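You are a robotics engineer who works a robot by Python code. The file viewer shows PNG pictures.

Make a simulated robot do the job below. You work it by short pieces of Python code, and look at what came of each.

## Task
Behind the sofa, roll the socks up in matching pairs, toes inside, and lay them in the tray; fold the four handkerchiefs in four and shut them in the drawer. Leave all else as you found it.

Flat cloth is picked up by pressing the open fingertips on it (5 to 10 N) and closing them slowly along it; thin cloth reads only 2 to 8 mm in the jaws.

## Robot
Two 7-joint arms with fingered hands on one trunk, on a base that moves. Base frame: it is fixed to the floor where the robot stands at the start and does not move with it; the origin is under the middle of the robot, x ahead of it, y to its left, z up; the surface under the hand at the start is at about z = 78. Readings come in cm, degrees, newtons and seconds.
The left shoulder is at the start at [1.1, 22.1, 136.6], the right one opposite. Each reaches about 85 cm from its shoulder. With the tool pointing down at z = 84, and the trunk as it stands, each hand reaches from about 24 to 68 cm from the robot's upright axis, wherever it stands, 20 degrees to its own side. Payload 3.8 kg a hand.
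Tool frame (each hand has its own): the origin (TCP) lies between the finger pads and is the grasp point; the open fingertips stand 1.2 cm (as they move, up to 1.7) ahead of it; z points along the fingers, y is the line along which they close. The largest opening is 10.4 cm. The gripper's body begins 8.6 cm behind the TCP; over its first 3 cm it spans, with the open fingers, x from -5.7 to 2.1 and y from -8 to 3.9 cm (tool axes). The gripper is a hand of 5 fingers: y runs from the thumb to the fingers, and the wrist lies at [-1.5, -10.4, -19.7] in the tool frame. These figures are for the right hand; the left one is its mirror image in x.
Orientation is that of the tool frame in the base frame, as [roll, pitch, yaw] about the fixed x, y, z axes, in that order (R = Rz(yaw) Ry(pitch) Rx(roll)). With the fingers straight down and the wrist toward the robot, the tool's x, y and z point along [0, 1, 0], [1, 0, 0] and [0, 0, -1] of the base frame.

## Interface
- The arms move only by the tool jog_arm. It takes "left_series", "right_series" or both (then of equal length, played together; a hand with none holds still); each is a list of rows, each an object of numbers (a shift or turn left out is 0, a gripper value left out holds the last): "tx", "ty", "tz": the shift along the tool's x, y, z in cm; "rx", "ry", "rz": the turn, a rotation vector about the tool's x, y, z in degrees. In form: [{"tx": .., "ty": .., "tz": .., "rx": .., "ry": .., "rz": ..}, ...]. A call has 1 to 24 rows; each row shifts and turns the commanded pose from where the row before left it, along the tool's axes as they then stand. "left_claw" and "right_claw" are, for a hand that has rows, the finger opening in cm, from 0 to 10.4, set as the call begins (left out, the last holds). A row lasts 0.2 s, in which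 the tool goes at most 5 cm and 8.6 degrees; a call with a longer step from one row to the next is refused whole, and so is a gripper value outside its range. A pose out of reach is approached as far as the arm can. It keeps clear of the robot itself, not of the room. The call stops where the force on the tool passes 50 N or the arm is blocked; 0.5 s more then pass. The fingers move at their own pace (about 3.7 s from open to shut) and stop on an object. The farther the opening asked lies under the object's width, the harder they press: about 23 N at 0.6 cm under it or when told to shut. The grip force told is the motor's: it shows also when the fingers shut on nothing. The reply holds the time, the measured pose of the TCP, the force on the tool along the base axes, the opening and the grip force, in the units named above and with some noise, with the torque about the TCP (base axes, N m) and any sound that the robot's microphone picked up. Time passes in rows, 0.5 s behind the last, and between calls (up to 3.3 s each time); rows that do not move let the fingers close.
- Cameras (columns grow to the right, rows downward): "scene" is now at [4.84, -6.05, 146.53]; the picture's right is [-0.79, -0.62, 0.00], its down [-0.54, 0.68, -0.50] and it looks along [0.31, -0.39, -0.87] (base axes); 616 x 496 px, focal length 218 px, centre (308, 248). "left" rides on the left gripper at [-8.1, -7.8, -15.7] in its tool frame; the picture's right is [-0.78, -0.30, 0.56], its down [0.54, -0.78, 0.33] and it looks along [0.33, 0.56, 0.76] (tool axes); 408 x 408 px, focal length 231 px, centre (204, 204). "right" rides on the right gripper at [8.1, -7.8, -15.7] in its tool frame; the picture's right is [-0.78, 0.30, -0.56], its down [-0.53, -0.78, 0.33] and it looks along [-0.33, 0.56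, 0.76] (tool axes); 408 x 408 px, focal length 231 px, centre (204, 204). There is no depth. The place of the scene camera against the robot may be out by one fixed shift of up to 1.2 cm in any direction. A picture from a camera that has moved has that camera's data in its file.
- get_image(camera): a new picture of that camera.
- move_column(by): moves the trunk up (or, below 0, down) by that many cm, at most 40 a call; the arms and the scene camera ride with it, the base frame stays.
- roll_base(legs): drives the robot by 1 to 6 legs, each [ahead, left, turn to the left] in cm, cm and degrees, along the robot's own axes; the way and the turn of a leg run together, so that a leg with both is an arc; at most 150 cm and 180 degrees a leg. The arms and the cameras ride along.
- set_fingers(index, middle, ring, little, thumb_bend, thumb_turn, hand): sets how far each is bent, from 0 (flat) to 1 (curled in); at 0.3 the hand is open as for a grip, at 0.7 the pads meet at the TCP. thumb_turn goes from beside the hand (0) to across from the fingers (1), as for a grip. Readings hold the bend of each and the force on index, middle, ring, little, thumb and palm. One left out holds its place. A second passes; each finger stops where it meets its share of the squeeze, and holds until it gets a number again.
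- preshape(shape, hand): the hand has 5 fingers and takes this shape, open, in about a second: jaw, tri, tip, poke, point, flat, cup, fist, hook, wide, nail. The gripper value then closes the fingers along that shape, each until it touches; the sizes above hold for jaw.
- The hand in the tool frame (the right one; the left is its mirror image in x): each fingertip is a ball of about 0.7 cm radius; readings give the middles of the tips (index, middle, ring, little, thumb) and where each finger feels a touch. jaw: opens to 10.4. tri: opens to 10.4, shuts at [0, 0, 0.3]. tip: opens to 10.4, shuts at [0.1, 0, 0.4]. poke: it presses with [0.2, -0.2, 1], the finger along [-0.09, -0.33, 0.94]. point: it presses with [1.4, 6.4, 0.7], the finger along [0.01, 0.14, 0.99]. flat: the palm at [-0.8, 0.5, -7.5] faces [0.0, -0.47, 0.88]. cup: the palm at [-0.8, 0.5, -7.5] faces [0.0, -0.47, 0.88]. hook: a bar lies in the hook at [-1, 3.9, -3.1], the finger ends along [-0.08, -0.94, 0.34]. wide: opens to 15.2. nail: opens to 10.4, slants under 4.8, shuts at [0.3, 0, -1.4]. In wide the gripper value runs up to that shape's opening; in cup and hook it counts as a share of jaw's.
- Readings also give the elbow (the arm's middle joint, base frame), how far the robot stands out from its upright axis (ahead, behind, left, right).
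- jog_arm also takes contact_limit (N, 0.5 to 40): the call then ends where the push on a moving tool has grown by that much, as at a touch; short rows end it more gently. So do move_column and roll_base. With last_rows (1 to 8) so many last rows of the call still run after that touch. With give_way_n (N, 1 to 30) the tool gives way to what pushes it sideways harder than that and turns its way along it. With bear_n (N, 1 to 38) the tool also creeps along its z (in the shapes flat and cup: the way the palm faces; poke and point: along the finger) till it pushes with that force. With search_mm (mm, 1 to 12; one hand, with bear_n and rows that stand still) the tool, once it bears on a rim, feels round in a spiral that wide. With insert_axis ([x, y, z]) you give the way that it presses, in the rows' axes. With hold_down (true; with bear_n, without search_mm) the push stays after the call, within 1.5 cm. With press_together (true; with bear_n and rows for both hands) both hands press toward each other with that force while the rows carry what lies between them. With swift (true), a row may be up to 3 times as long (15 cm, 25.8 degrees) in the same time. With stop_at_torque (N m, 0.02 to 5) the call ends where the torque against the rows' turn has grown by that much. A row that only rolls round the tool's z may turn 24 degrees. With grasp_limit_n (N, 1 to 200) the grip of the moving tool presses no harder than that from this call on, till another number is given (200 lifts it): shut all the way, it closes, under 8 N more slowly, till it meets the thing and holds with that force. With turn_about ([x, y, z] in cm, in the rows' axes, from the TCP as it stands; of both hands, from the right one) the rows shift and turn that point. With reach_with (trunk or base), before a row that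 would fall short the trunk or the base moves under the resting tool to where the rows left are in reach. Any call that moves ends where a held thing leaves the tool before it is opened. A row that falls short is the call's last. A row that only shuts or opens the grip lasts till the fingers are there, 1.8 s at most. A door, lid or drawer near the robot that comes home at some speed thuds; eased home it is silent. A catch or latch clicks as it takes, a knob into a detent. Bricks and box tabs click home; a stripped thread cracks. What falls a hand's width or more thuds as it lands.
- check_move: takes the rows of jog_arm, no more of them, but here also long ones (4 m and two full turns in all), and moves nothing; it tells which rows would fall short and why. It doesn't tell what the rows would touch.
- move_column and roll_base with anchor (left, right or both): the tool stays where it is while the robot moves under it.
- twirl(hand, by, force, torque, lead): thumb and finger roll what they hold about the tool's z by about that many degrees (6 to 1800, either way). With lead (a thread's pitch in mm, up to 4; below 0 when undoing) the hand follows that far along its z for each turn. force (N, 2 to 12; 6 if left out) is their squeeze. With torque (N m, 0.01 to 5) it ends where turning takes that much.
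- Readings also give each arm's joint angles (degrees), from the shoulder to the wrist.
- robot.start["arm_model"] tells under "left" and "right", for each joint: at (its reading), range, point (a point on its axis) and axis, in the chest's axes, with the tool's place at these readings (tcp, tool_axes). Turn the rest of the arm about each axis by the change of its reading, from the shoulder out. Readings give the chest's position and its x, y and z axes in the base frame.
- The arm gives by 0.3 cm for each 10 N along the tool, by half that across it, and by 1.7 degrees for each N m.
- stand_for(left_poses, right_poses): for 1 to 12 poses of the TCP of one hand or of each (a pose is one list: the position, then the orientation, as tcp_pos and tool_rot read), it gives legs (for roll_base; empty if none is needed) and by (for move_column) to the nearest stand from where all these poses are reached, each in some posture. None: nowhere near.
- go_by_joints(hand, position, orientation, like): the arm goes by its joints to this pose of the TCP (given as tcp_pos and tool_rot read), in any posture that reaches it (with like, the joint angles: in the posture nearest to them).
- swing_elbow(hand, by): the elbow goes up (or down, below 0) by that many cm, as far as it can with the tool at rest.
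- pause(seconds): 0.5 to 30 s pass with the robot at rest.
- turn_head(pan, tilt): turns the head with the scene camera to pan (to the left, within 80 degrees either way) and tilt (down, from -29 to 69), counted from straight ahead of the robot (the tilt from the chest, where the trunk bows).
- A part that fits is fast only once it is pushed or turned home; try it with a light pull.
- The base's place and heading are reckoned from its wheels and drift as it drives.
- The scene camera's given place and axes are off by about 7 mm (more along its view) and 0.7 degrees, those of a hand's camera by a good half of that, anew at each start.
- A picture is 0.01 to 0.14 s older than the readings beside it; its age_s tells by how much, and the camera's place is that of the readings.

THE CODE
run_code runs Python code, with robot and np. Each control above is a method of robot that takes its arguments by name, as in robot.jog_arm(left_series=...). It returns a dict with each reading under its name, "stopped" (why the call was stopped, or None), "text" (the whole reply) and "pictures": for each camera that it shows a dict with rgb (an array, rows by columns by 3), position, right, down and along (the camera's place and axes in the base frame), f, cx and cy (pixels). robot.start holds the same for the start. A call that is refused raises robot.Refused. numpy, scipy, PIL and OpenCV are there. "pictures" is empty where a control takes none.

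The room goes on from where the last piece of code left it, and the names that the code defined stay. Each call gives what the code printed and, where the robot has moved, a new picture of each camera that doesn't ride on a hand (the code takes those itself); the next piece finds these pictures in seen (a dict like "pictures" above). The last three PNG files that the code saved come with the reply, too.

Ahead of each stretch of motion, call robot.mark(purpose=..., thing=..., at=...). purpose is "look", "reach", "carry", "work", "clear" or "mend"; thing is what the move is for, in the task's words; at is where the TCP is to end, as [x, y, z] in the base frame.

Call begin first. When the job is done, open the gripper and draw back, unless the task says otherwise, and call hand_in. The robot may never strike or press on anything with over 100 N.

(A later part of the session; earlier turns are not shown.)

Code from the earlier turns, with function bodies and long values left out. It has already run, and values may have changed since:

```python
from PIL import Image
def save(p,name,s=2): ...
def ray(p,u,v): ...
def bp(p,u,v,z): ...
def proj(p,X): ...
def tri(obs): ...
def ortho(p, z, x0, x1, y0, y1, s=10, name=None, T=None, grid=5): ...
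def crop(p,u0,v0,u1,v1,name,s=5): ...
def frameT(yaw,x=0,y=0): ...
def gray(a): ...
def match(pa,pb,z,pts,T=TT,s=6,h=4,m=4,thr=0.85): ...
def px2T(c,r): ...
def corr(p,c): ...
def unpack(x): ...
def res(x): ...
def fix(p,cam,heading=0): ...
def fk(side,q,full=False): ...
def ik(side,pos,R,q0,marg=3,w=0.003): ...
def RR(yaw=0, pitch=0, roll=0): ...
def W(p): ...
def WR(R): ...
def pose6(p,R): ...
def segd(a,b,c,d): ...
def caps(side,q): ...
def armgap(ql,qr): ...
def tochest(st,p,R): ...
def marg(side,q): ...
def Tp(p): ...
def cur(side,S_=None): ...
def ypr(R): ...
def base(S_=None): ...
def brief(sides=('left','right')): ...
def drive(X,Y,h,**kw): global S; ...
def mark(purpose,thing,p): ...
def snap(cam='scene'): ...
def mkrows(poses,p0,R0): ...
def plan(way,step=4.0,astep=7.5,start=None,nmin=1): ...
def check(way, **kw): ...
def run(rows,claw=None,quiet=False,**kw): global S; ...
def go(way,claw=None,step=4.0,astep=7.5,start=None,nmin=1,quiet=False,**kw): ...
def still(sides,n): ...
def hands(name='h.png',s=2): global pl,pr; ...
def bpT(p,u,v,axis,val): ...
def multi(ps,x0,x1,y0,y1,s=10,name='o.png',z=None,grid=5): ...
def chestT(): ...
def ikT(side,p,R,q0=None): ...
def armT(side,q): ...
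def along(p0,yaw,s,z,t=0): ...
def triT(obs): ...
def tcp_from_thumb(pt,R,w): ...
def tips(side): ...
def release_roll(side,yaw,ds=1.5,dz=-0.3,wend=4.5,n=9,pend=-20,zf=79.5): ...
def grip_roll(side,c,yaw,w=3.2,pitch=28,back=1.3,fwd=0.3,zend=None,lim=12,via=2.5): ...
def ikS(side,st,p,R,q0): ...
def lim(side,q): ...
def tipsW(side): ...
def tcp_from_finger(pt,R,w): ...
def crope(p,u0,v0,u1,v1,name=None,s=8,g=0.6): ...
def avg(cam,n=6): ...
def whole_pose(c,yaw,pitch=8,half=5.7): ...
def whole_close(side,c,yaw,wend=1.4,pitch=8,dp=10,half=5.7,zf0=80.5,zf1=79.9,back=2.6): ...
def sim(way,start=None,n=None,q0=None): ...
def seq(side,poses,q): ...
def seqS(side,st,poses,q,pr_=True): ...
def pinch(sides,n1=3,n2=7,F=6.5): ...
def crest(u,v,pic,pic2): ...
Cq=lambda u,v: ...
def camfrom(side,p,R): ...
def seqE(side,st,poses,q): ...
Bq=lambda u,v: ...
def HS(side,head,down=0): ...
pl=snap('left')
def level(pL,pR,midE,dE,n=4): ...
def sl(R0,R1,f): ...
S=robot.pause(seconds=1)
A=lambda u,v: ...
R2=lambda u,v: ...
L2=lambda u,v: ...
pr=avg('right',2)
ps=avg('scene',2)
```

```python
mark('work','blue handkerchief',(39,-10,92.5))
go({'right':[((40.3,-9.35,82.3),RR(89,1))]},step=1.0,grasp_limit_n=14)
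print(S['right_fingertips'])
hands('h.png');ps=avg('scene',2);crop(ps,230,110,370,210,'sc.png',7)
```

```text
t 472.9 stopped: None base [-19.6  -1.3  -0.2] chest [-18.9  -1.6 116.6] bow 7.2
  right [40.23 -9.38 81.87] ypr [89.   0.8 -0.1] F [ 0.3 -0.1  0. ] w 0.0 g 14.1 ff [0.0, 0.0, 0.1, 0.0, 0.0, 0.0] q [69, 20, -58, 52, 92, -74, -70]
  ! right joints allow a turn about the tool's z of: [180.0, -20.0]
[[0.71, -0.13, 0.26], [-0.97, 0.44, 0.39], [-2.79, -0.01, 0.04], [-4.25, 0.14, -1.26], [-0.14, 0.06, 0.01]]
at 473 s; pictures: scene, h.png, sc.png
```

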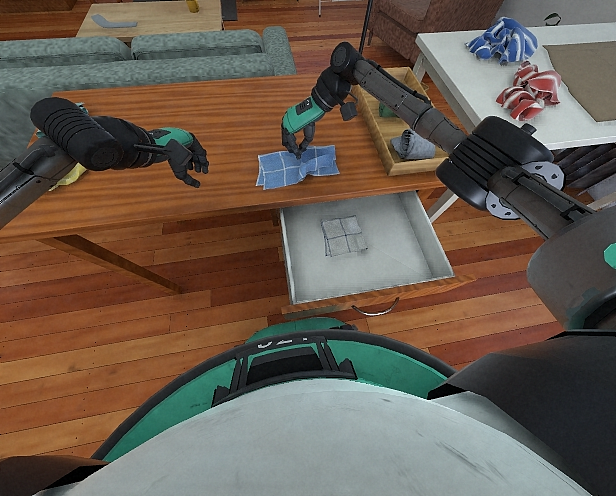

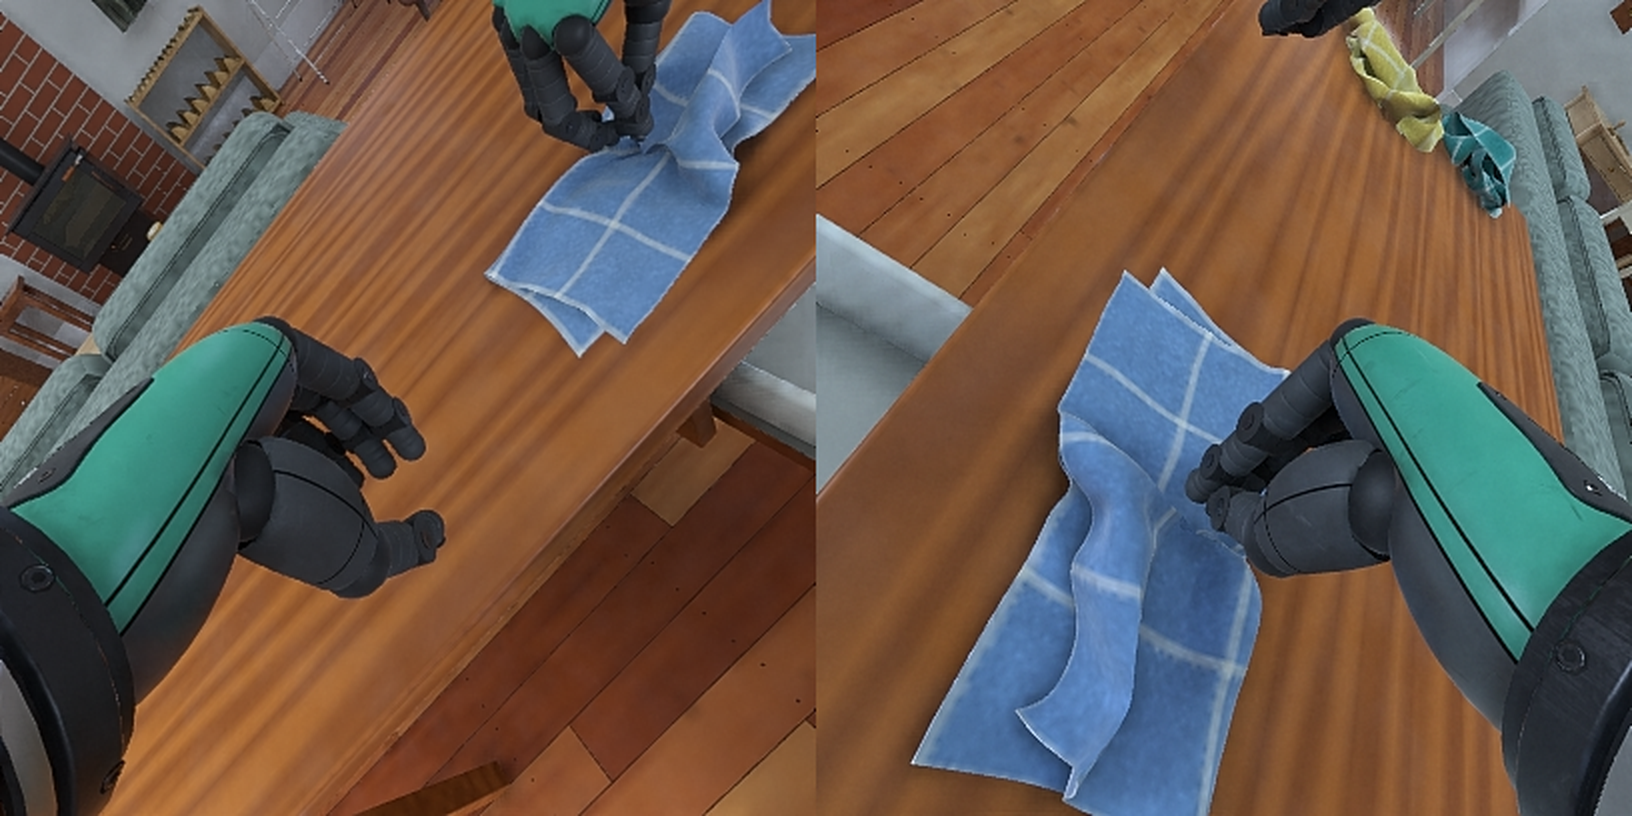

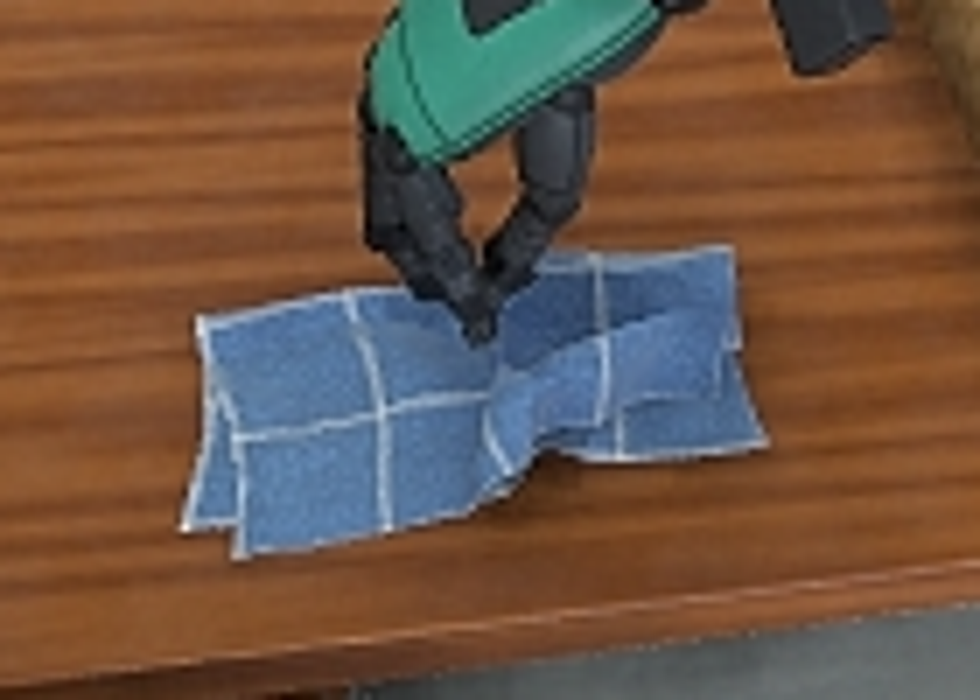

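```python
brief()
ps=avg('scene');pl=avg('left');pr=avg('right')
Image.fromarray(ps['rgb'].astype('uint8')).resize((1232,992),Image.LANCZOS).save('s.png')
im=Image.fromarray(np.hstack([pl['rgb'],pr['rgb']]).astype('uint8'));im.resize((im.width*2,im.height*2),Image.LANCZOS).save('h.png')
multi([ps,pl,pr],26,52,-26,10,s=15,name='o.png')
print(tips('right').round(1));print(tips('left').round(1))
print(S['text'])
```

```text
t 472.9 stopped: None base [-19.6  -1.3  -0.2] chest [-18.9  -1.6 116.6] bow 7.2
  left [31.04 13.98 88.04] ypr [-20.2   4.1   0. ] F [-0.4 -0.4 -0.2] w 2.36 g 0.1 ff [0.0, 0.0, 0.0, 0.0, 0.1, 0.0] q [44, 55, -46, 120, 42, -65, 34]
  right [40.23 -9.38 81.87] ypr [89.   0.8 -0.1] F [ 0.3 -0.1  0. ] w 0.0 g 14.1 ff [0.0, 0.0, 0.1, 0.0, 0.0, 0.0] q [69, 20, -58, 52, 92, -74, -70]
  ! right joints allow a turn about the tool's z of: [180.0, -20.0]
[[39.5 -9.5 81.6]
 [41.2 -9.  81.5]
 [43.  -9.4 81.8]
 [44.5 -9.3 83.1]
 [40.4 -9.3 81.9]]
[[32.5 12.8 87.8]
 [33.2 14.4 87.8]
 [33.7 16.  88.1]
 [34.3 17.3 89.4]
 [29.3 14.6 87.6]]
clock: 472.9
left_tcp_pos: [33.94, 2.7, 88.04]
left_tool_rot: [175.9, 0.0, 50.1]
left_force: [-0.5, -0.2, -0.2]
left_moment: [0.0, -0.07, 0.05]
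left_grip_width: 2.36
left_grasp_force: 0.1
left_shape: jaw
left_bend: [0.62, 0.61, 0.61, 0.62, 0.61, 1.0]
left_finger forces: [0.0, 0.0, 0.0, 0.0, 0.1, 0.0]
left_fingertips: [[-0.63, 1.74, 0.41], [1.13, 1.91, 0.37], [2.81, 1.85, 0.06], [4.28, 1.98, -1.18], [-0.02, -1.92, 0.35]]
left_joint angles: [44.2, 54.7, -46.4, 119.5, 42.1, -65.1, 33.9]
left_elbow: [12.59, 41.33, 102.41]
right_tcp_pos: [34.71, -22.39, 81.87]
right_tool_rot: [179.2, 0.1, 159.3]
right_force: [0.3, -0.2, 0.0]
right_moment: [0.04, 0.05, 0.04]
right_grip_width: 0.0
right_grasp_force: 14.1
right_shape: jaw
right_bend: [0.71, 0.71, 0.72, 0.72, 0.73, 1.0]
right_finger forces: [0.0, 0.0, 0.1, 0.0, 0.0, 0.0]
right_fingertips: [[0.71, -0.13, 0.26], [-0.97, 0.44, 0.39], [-2.79, -0.01, 0.04], [-4.25, 0.14, -1.26], [-0.14, 0.06, 0.01]]
right_joint angles: [68.6, 20.1, -58.0, 51.7, 91.5, -73.7, -70.4]
right_elbow: [-0.5, -33.09, 103.9]
right joints allow a turn about the tool's z of: [180.0, -20.0]
trunk travel left (down, up): [-23.8, 21.8]
robot x, y, heading: [-18.9, 5.38, -19.9]
stands out: [66.0, 36.0, 52.0, 38.0]
chest position: [-18.28, 4.89, 116.56]
chest axes: [[0.9337, -0.3353, -0.126], [0.338, 0.9412, 0.0], [0.1186, -0.0426, 0.992]]
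head pan, tilt: [-10.1, 58.0]
at 473 s; pictures: s.png, h.png, o.png
```

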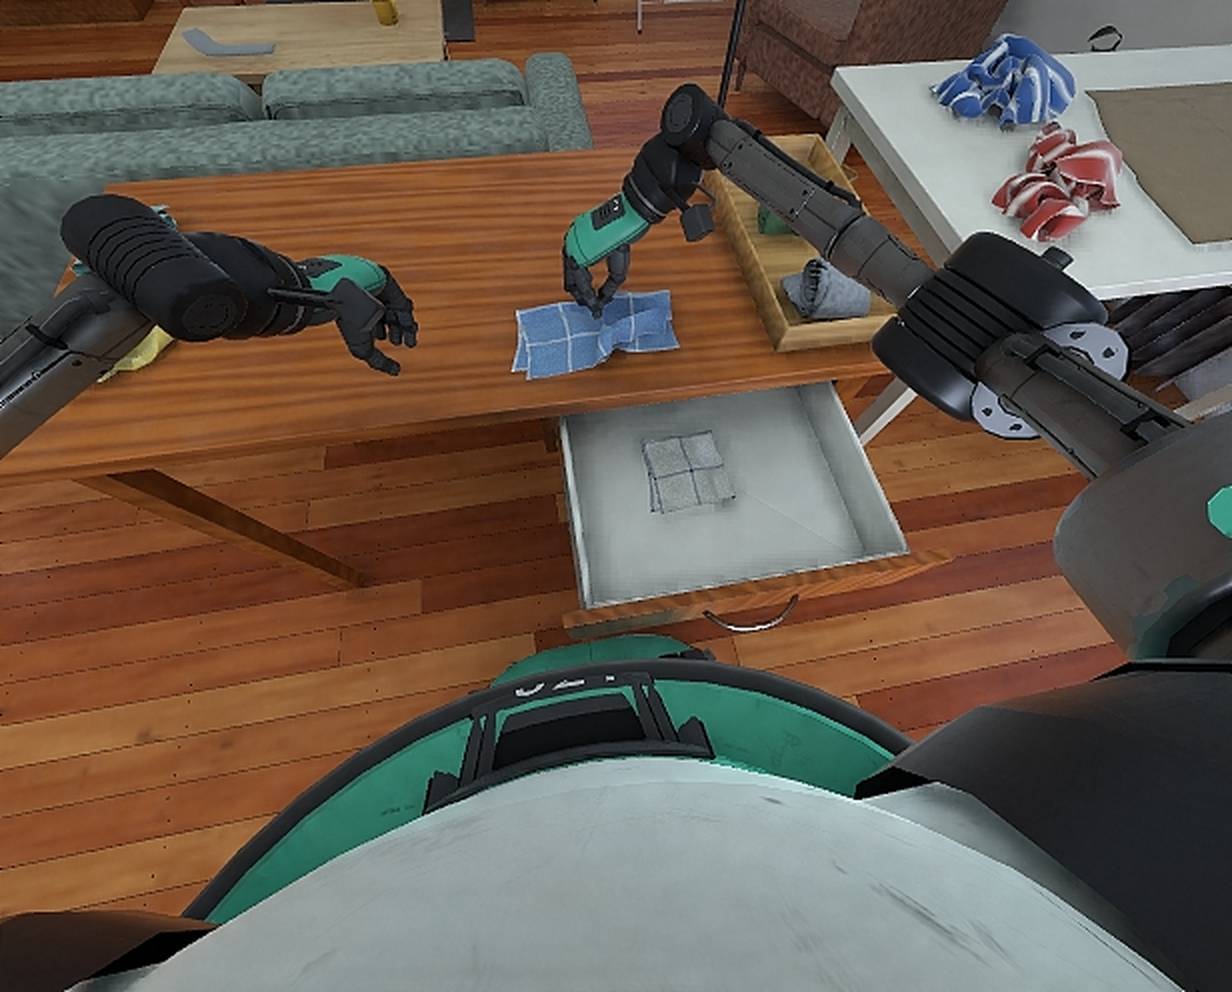

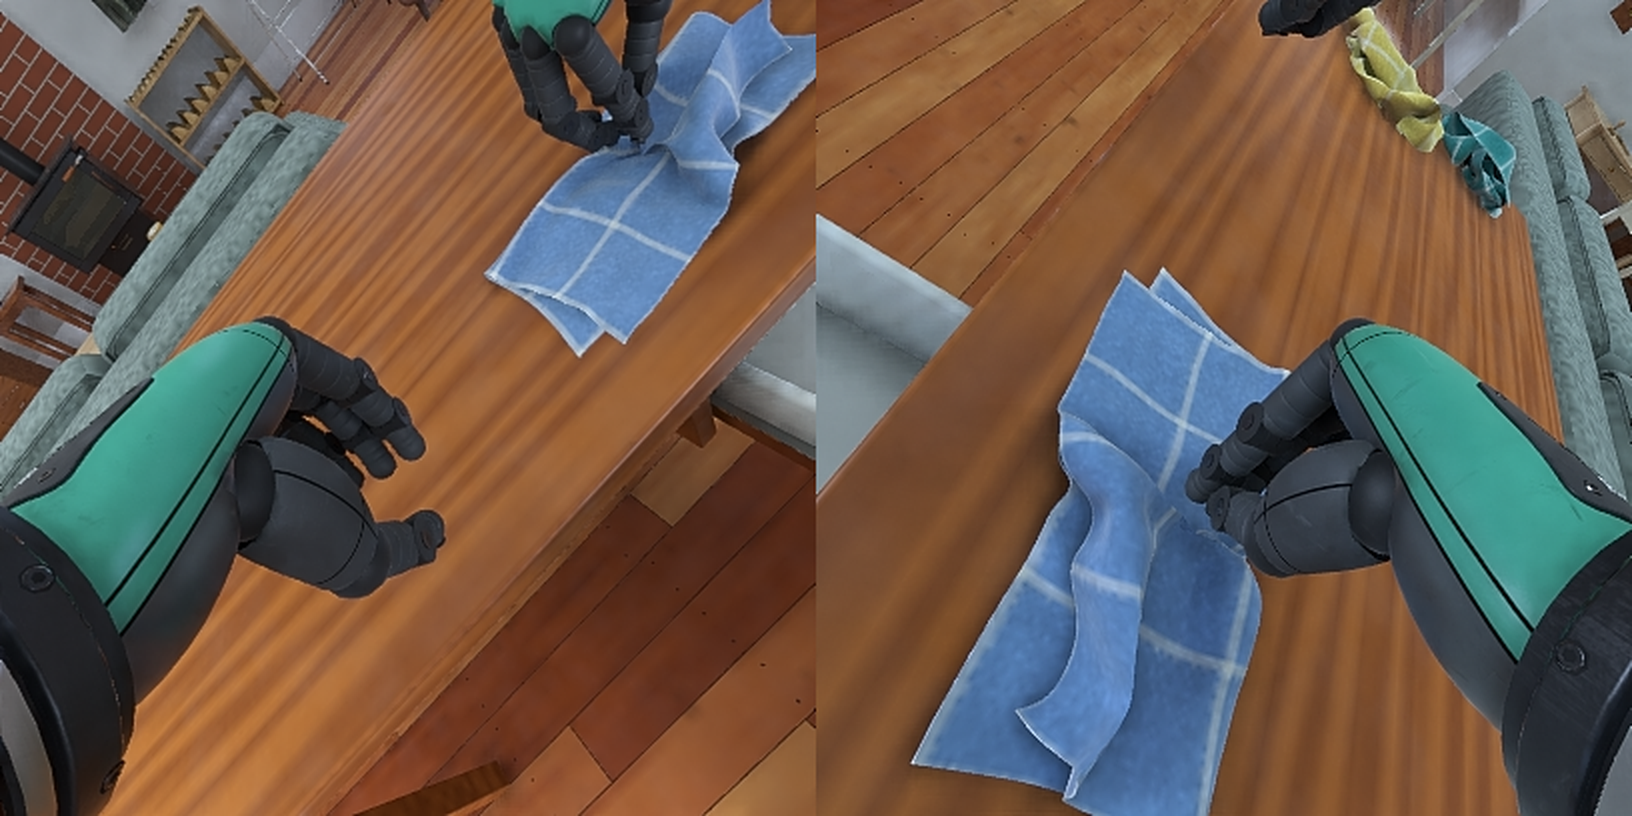

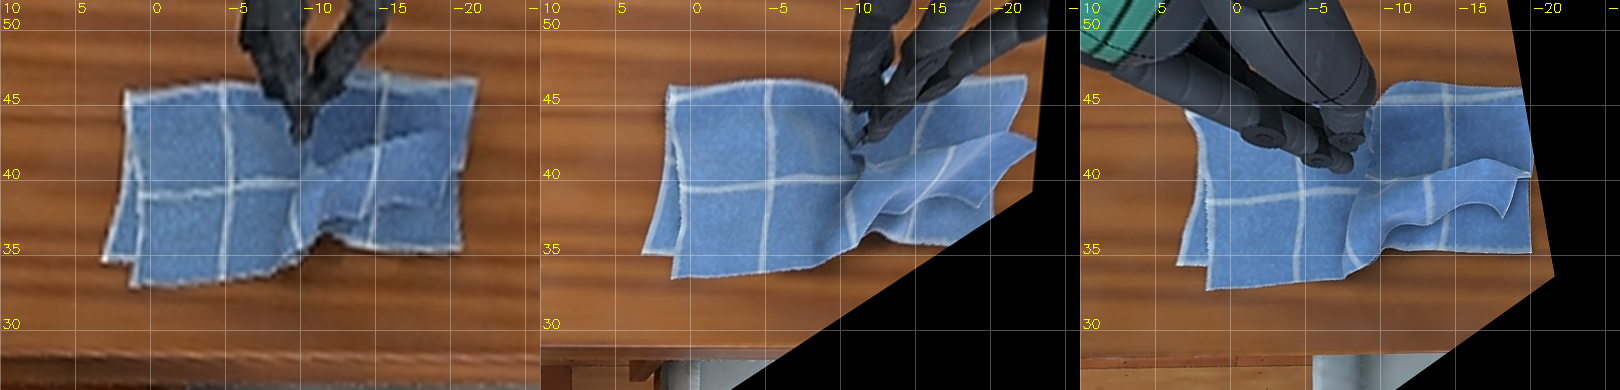

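```python
crop(pl,230,0,408,190,'a.png',6)
crop(pr,40,120,260,408,'b.png',4)
crop(ps,245,130,350,200,'c.png',10)
```

```text
at 473 s; pictures: a.png, b.png, c.png
```

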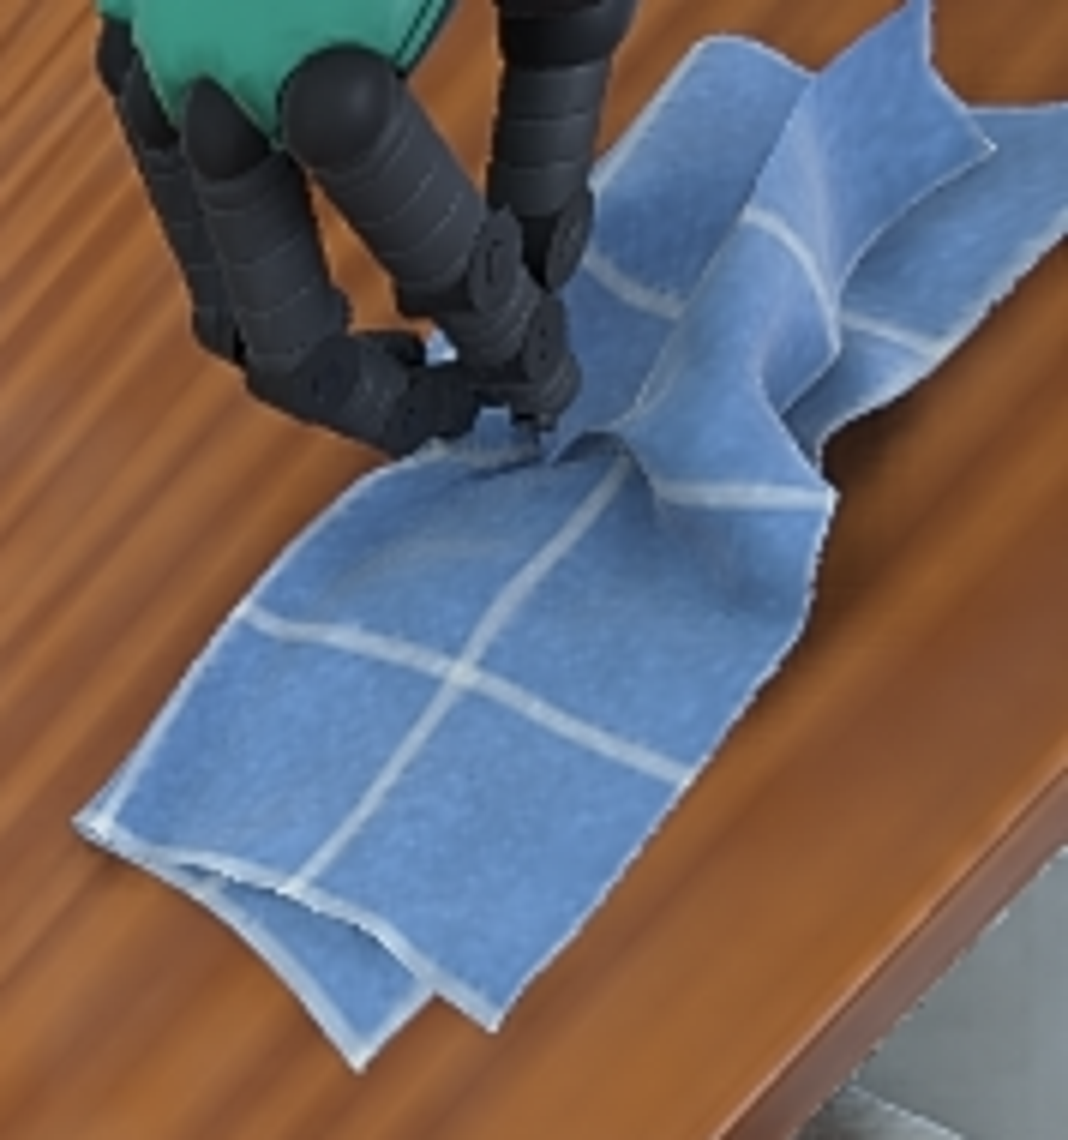

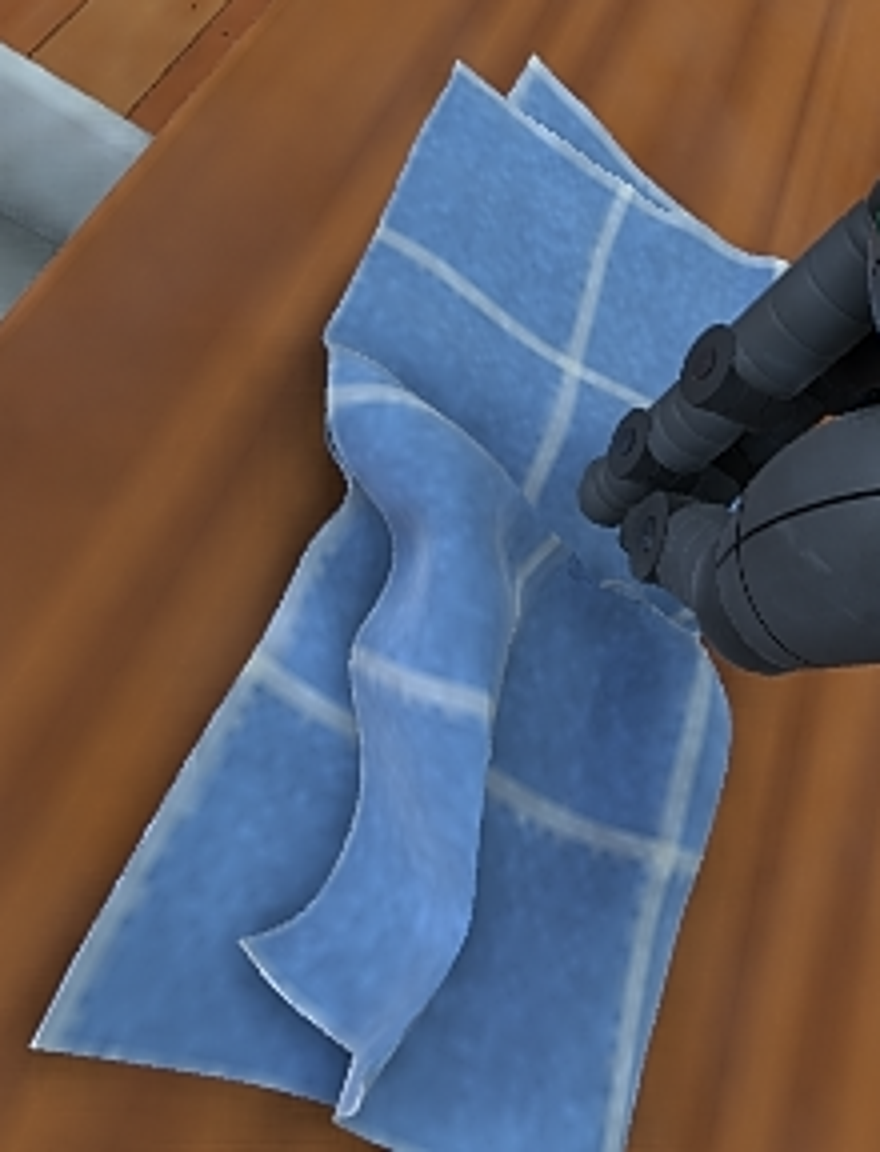

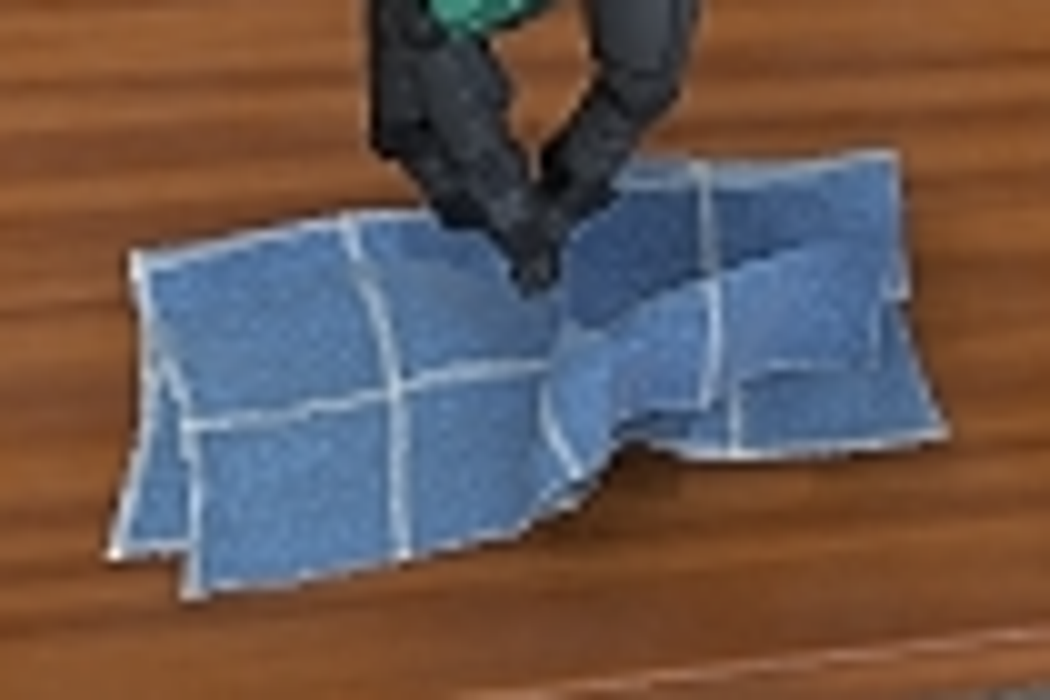

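```python
L=lambda u,v:(pl,230+u/6,v/6)
Rr=lambda u,v:(pr,40+u/4,120+v/4)
Sc=lambda u,v:(ps,245+u/10,130+v/10)
for n,o in dict(corner=[L(995,148),Rr(240,942)],qedge=[L(838,335),Rr(352,655)],midedge=[L(835,495),Rr(330,400)],crestq=[L(745,215),Rr(490,710)],crestend=[L(925,2),Rr(345,1115)],
  lcross=[L(455,675),Rr(572,367)],ltop=[L(495,1030),Rr(458,62)],lbot=[L(360,1070),Rr(533,56)],lfold=[L(78,825),Rr(783,260)],botq=[L(940,355),Rr(252,660)],root=[L(622,465),Rr(533,500)],lqedge=[L(690,780),Rr(380,232)]).items(): print(n,*triT(o))
print('bot right corner',bpT(*Rr(33,1048),2,78.0).round(1))
print('fold right',bpT(*L(715,38),2,78.4).round(1),bpT(*Sc(893,153),2,78.4).round(1))
```

```text
corner [ 37.3  -18.02  78.92] 2.2
qedge [ 36.95 -13.4   79.16] 2.8
midedge [34.2  -9.49 79.85] 2.5
crestq [ 38.98 -13.74  81.32] 1.7
crestend [ 39.46 -19.45  80.65] 4.2
lcross [39.14 -4.97 78.46] 2.6
ltop [32.91  1.33 78.34] 2.5
lbot [34.52  3.27 78.35] 2.3
lfold [43.98  1.91 79.33] 3.4
botq [ 35.49 -14.02  78.28] 2.8
root [38.66 -9.36 79.84] 0.5
lqedge [33.45 -4.54 78.24] 2.3
bot right corner [ 35.2 -20.1  78. ]
fold right [ 46.1 -21.8  78.4] [ 46.1 -21.5  78.4]
at 473 s; pictures: none, as the robot has not moved
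```

```python
mark('mend','blue handkerchief',(31.5,-18,83.5))
way={'right':[((42.6,-12.5,81.4),RR(87,1)),((42.6,-15.0,79.7),RR(85,2)),((38.5,-15.3,79.55),RR(83,2)),((34.3,-15.8,79.55),RR(81,2)),((31.5,-18,83.5),RR(75,2))]}
Q=sim(way,n=2)
go(way,step=1.6,contact_limit=8)
ps=avg('scene',4);hands()
multi([ps,pl,pr],26,52,-26,10,s=15,name='o.png')
```

```text
0 r [ 43. -12.  81.] e0.0 38j4 [ 72  17 -57  40  93 -75 -77] gap 22.2
 2 r [ 39. -15.  80.] e0.0 44j6 [ 63  29 -55  57  93 -71 -70] gap 24.5
 4 r [ 33. -16.  80.] e0.0 51j6 [ 54  43 -54  83  91 -64 -56] gap 24.3
 5 r [ 32. -18.  84.] e0.0 51j6 [ 53  50 -52  92  92 -64 -49] gap 25.3
t 482.3 stopped: None base [-19.6  -1.3  -0.2] chest [-18.9  -1.5 116.5] bow 7.3
  right [ 31.47 -17.97  83.56] ypr [74.9  1.8  0.1] F [ 0.5 -0.4  0.1] w 0.0 g 2.4 ff [0.0, 0.0, 0.0, 0.0, 0.0, 0.0] q [53, 50, -52, 93, 92, -64, -48]
  ! right joints allow a turn about the tool's z of: [200.0, -130.0]
at 482 s; pictures: scene, h.png, o.png
```

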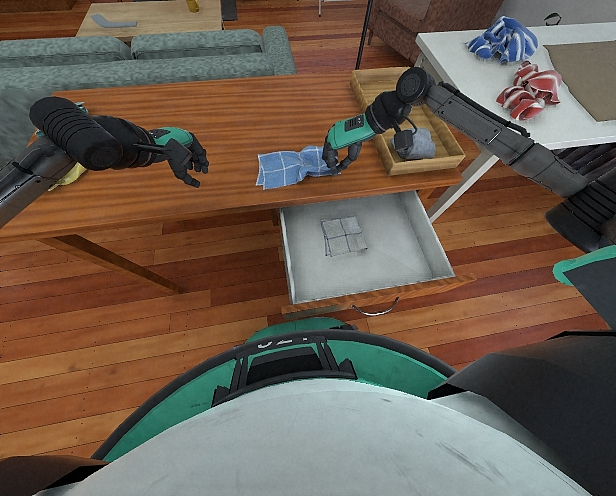

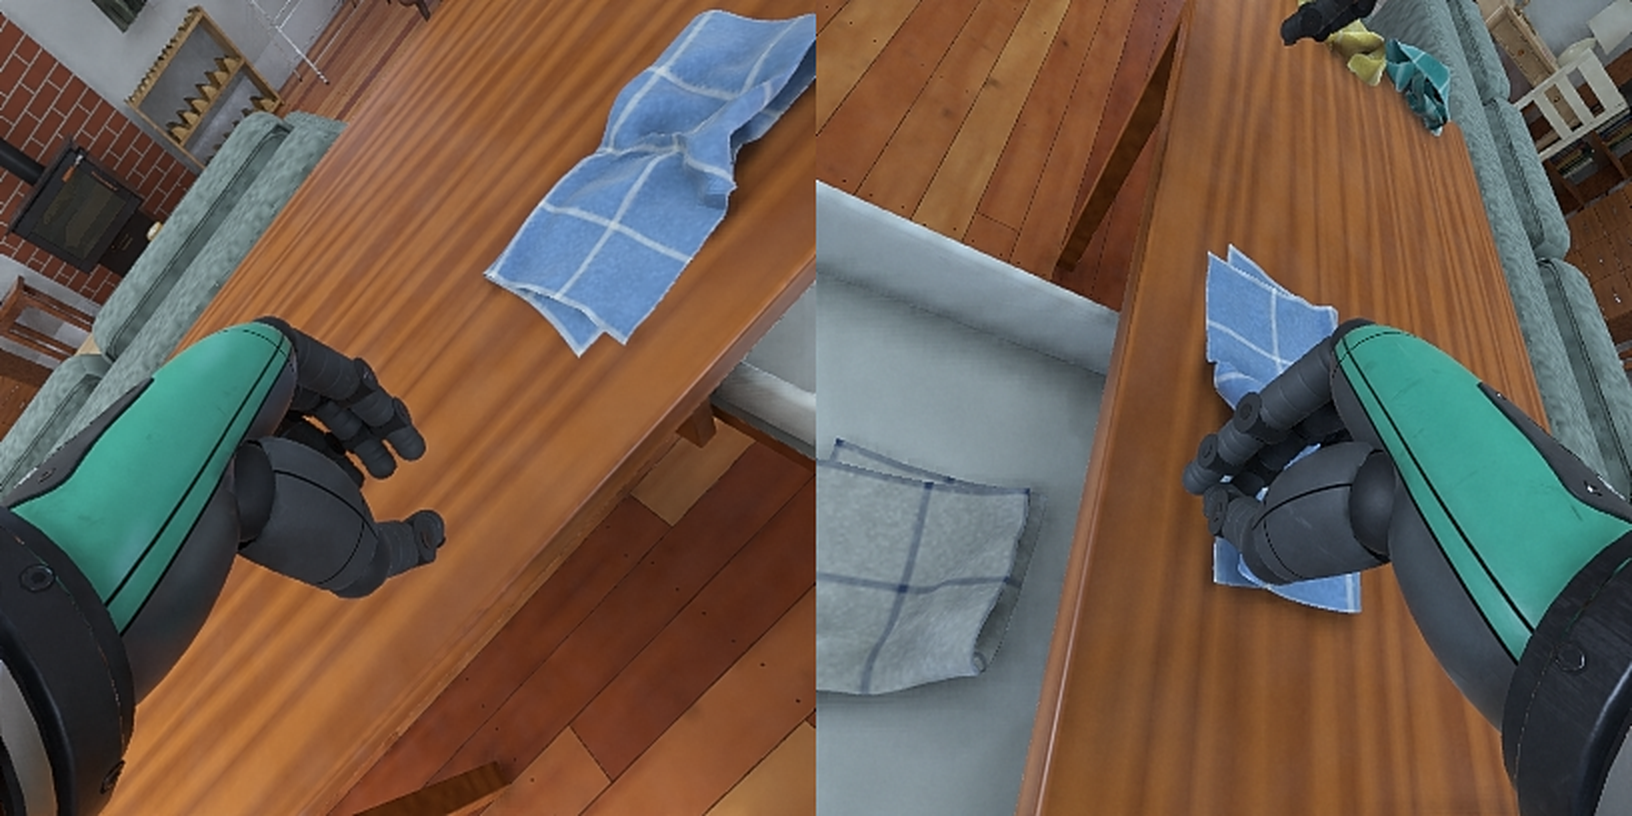

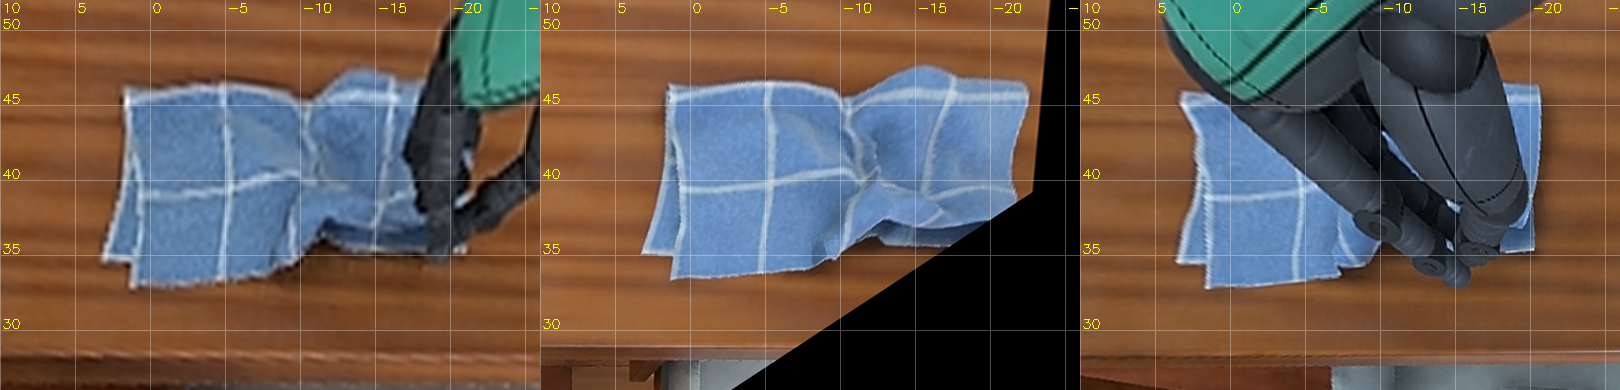

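```python
mark('clear','blue handkerchief',(27,-29,88))
way={'right':[((27,-29,88),RR(55,4))]}
Q=sim(way,n=2)
go(way,claw={'right':3.0})
ps=avg('scene',4);pl=avg('left',3);pr=avg('right',3)
crop(pl,230,0,408,190,'a.png',6)
crop(pr,100,60,408,330,'b.png',4)
crop(ps,245,130,350,200,'c.png',10)
```

```text
0 r [ 30. -21.  85.] e0.0 46j4 [ 51  57 -50  98  93 -61 -44] gap 28.0
 2 r [ 28. -26.  87.] e0.0 38j4 [ 45  71 -47 106  98 -54 -39] gap 32.2
 3 r [ 27. -29.  88.] e0.0 35j4 [ 43  79 -46 109 102 -49 -38] gap 32.2
t 483.6 stopped: None base [-19.6  -1.3  -0.1] chest [-18.9  -1.6 116.5] bow 7.3
  right [ 27.   -29.01  88.06] ypr [54.9  3.9 -0.2] F [ 0.3 -0.5  0.1] w 3.01 g 0.1 ff [0.0, 0.0, 0.0, 0.1, 0.1, 0.0] q [40, 78, -43, 110, 101, -49, -37]
  ! right joints allow a turn about the tool's z of: [180.0, -150.0]
at 484 s; pictures: scene, a.png, b.png, c.png
```

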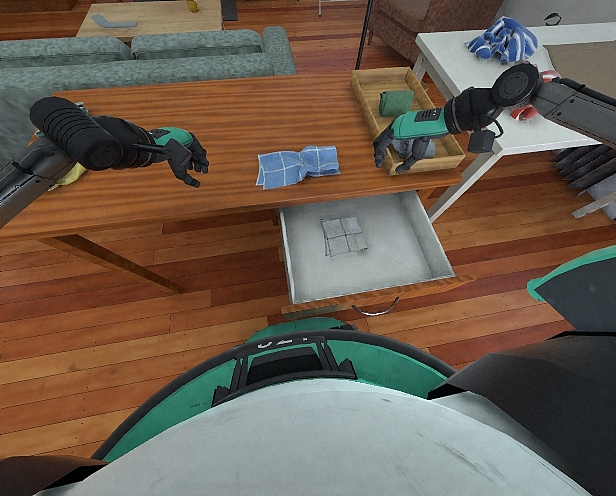

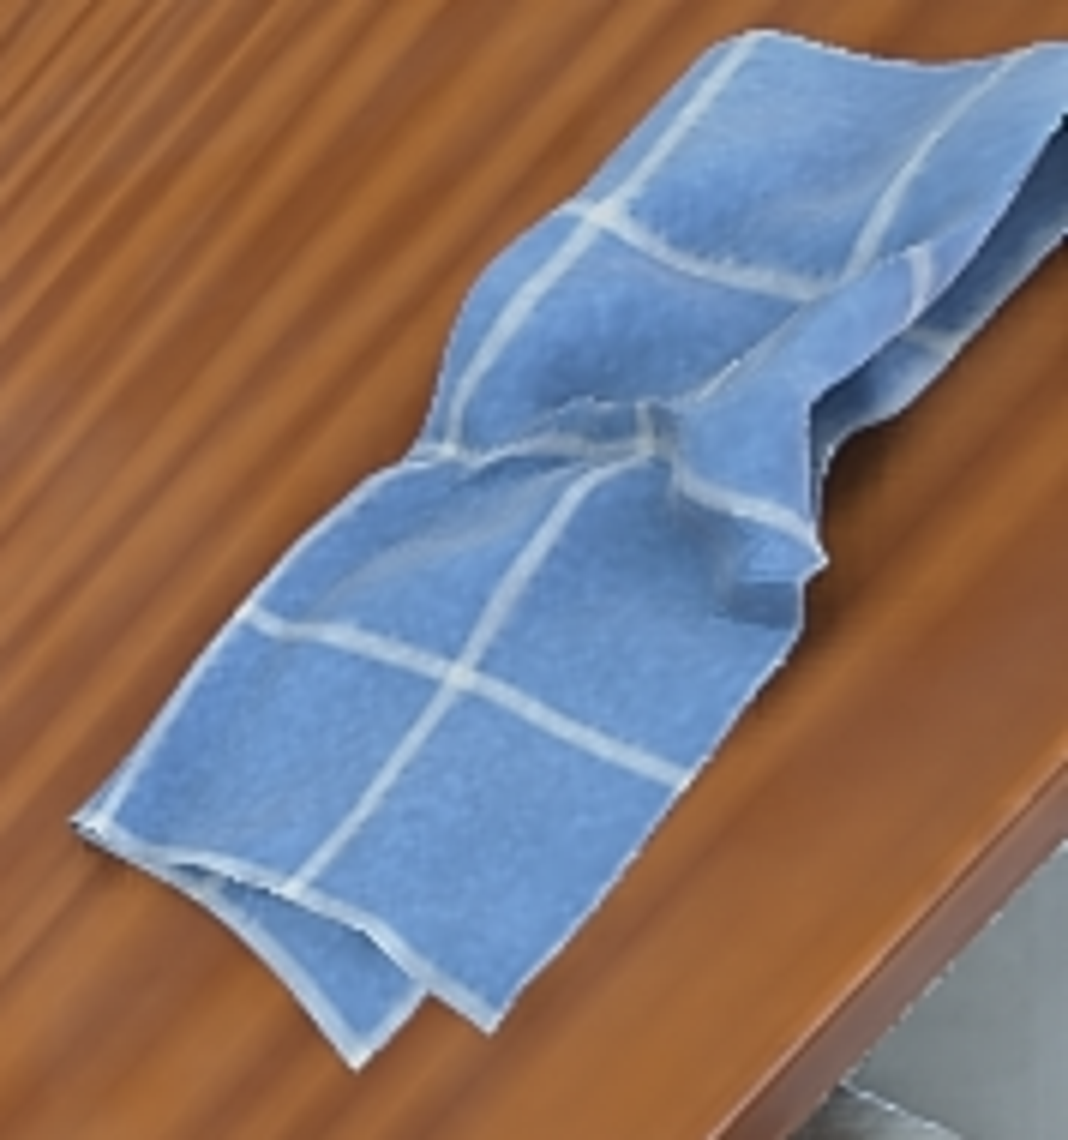

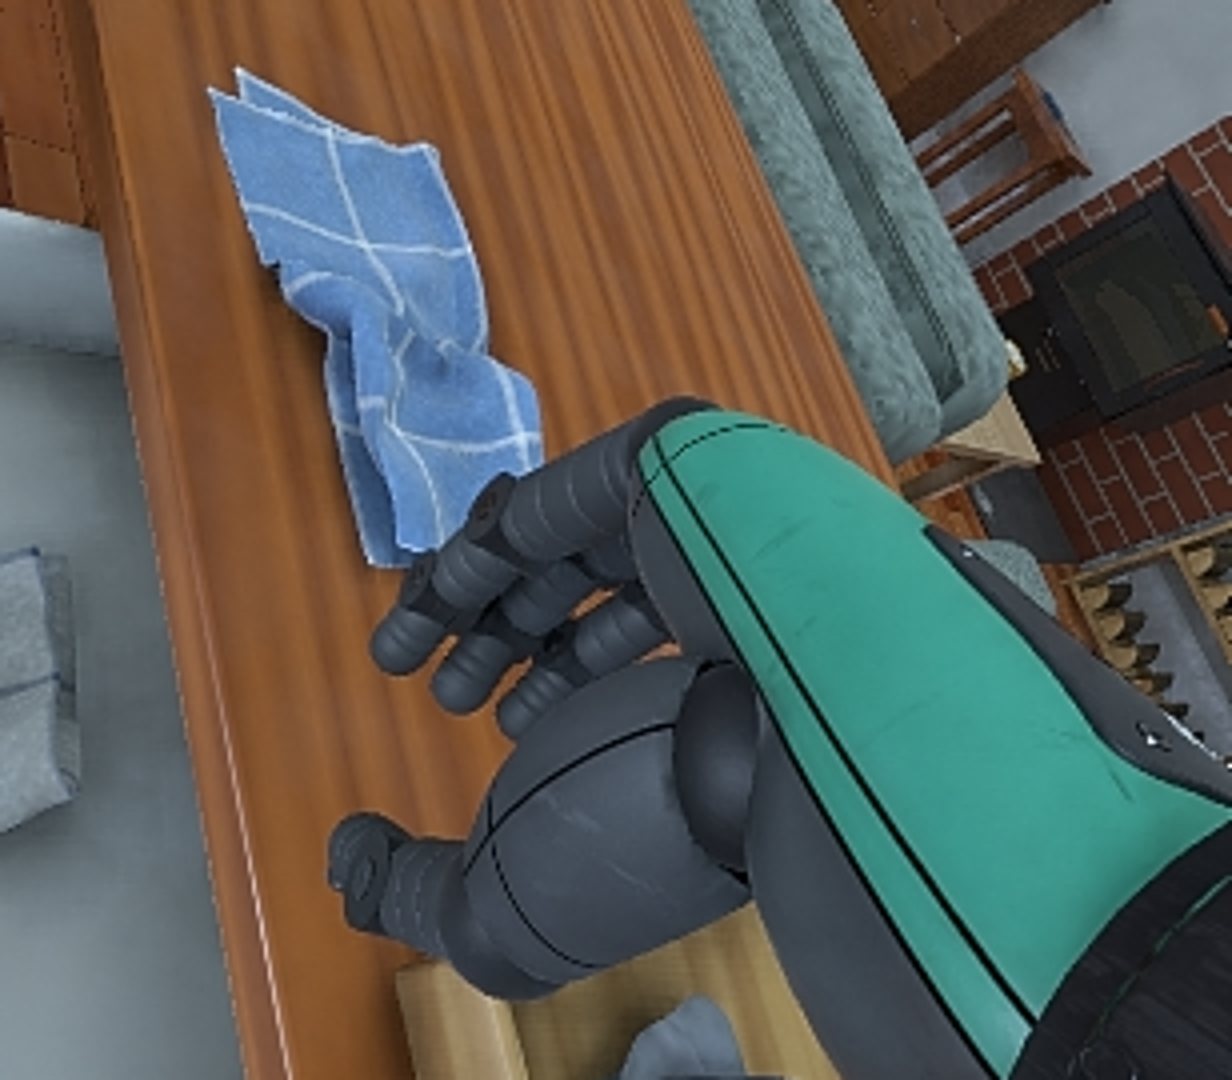

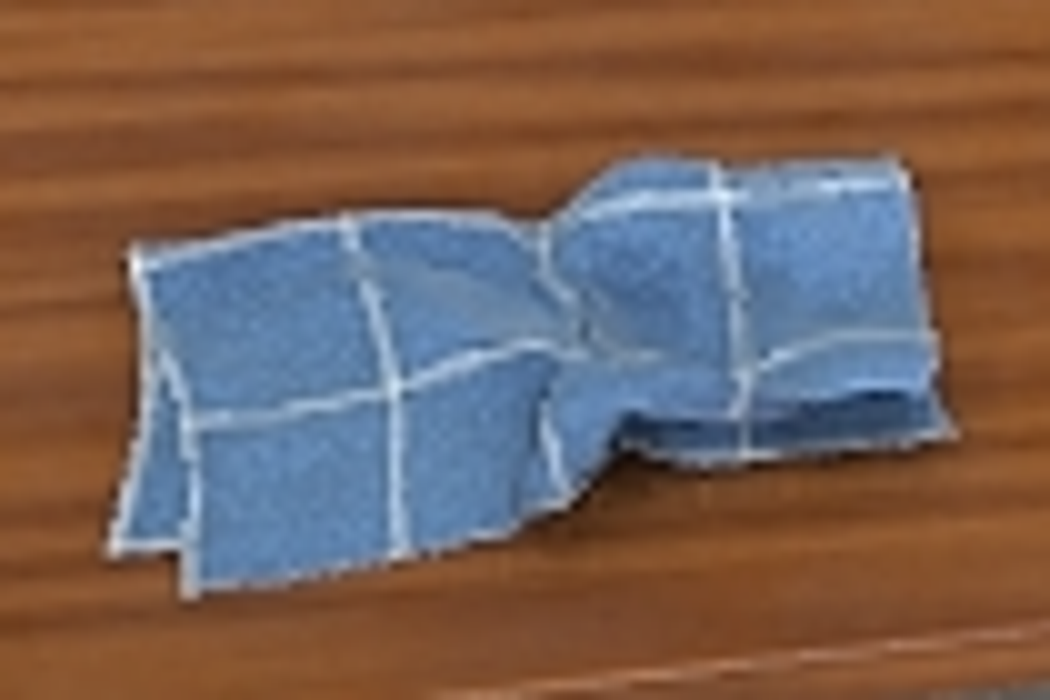

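```python
L=lambda u,v:(pl,230+u/6,v/6)
Rr=lambda u,v:(pr,100+u/4,60+v/4)
for n,o in dict(foldmid=[L(452,450),Rr(478,357)],ridgeq=[L(645,405),Rr(412,328)],midedge=[L(820,555),Rr(288,297)],rcross=[L(600,213),Rr(523,440)],rq=[L(840,288),Rr(393,428)],hem=[L(918,310),Rr(362,402)]).items(): print(n,*triT(o))
qL=np.array(S['left_joint angles'])
for st in [(-19.6,-1.3,0),(-19.6,-9,0),(-19.6,-12,0)]:
    print(st)
    seqS('left',st,[(np.array([38,0,86.]),RR(-60,2)),(np.array([40.5,-9.8,79.2]),RR(-90,0)),(np.array([40.5,-9.8,92.]),RR(-90,0)),(np.array([10,-5,90.]),RR(-90,0)),(np.array([10,-5,77.5]),RR(-90,0)),(np.array([10,-19.5,66.2]),RR(-90,10))],qL)
```

```text
foldmid [ 43.86 -10.14  78.4 ] 0.3
ridgeq [ 38.91 -10.6   79.89] 0.9
midedge [34.3  -9.17 78.5 ] 1.8
rcross [ 43.6 -15.2  79.8] 0.8
rq [ 37.82 -14.68  78.7 ] 1.9
hem [ 36.   -14.04  79.1 ] 0.8
(-19.6, -1.3, 0)
   left 0.0/47j2 0.3/9j2 0.0/18j2 0.0/13j4 0.0/23j4 0.0/32j2 [ 26   9 -66  86  49 -46 -39]
(-19.6, -9, 0)
   left 0.0/48j6 0.0/26j2 0.0/31j2 0.0/6j4 0.0/17j4 0.0/45j2 [ 23  22 -62  97  55 -46 -44]
(-19.6, -12, 0)
   left 0.0/48j6 0.0/30j2 0.0/30j6 0.0/5j4 0.0/16j4 0.0/44j4 [ 23  28 -62 100  59 -46 -46]
at 484 s; pictures: none, as the robot has not moved
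```

```python
mark('reach','blue handkerchief',(39.8,-9.8,80.6))
drive(-19.6,-9,0)
way={'left':[((36.5,-3,86.5),RR(-62,3)),((39.8,-9.7,83),RR(-88,1)),((39.8,-9.8,80.8),RR(-89,1))]}
Q=sim(way,n=3)
go(way,claw={'left':3.8})
ps=avg('scene',3);hands()
print(tips('left').round(1))
multi([ps,pl,pr],26,52,-26,10,s=15,name='o.png')
```

```text
t 485.1 stopped: None base [-19.5  -9.2  -0.1] chest [-18.9  -9.4 116.5] bow 7.3
  left [31.01  6.11 88.04] ypr [-20.3   4.1   0.1] F [-0.3 -0.6 -0.3] w 2.36 g 0.0 ff [0.1, 0.0, 0.0, 0.0, 0.0, 0.0] q [44, 55, -46, 120, 42, -65, 34]
  right [ 27.04 -36.84  87.97] ypr [55.   3.9 -0.1] F [ 0.1 -0.3 -0.1] w 3.01 g 0.1 ff [0.0, 0.0, 0.0, 0.1, 0.0, 0.1] q [41, 78, -43, 110, 101, -50, -37]
 0 l [32.  5. 88.] e0.0 29j4 [ 47  52 -48 115  47 -63  25] gap 32.2
 3 l [35.  0. 87.] e0.0 44j4 [ 54  42 -51 100  64 -61  -5] gap 30.8
 6 l [38. -6. 86.] e0.0 49j6 [ 62  27 -53  78  77 -66 -36] gap 25.8
 9 l [ 40. -10.  81.] e0.0 32j2 [ 67   9 -55  46  83 -71 -67] gap 22.9
 9 l [ 40. -10.  81.] e0.0 32j2 [ 67   9 -55  46  83 -71 -67] gap 22.9
t 488.2 stopped: None base [-19.5  -9.2  -0.1] chest [-18.9  -9.2 116.5] bow 7.3
  left [39.8  -9.7  80.76] ypr [-89.1   1.3   0.1] F [-0.1 -0.3 -0.1] w 3.78 g 0.1 ff [0.0, 0.1, 0.0, 0.1, 0.1, 0.1] q [68, 9, -56, 47, 84, -71, -67]
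  ! left joints allow a turn about the tool's z of: [10.0, -160.0]
[[ 39.3 -12.4  80.5]
 [ 41.  -12.3  80.4]
 [ 42.6 -12.3  80.9]
 [ 44.1 -12.4  82. ]
 [ 39.8  -7.   80.5]]
at 488 s; pictures: scene, h.png, o.png
```

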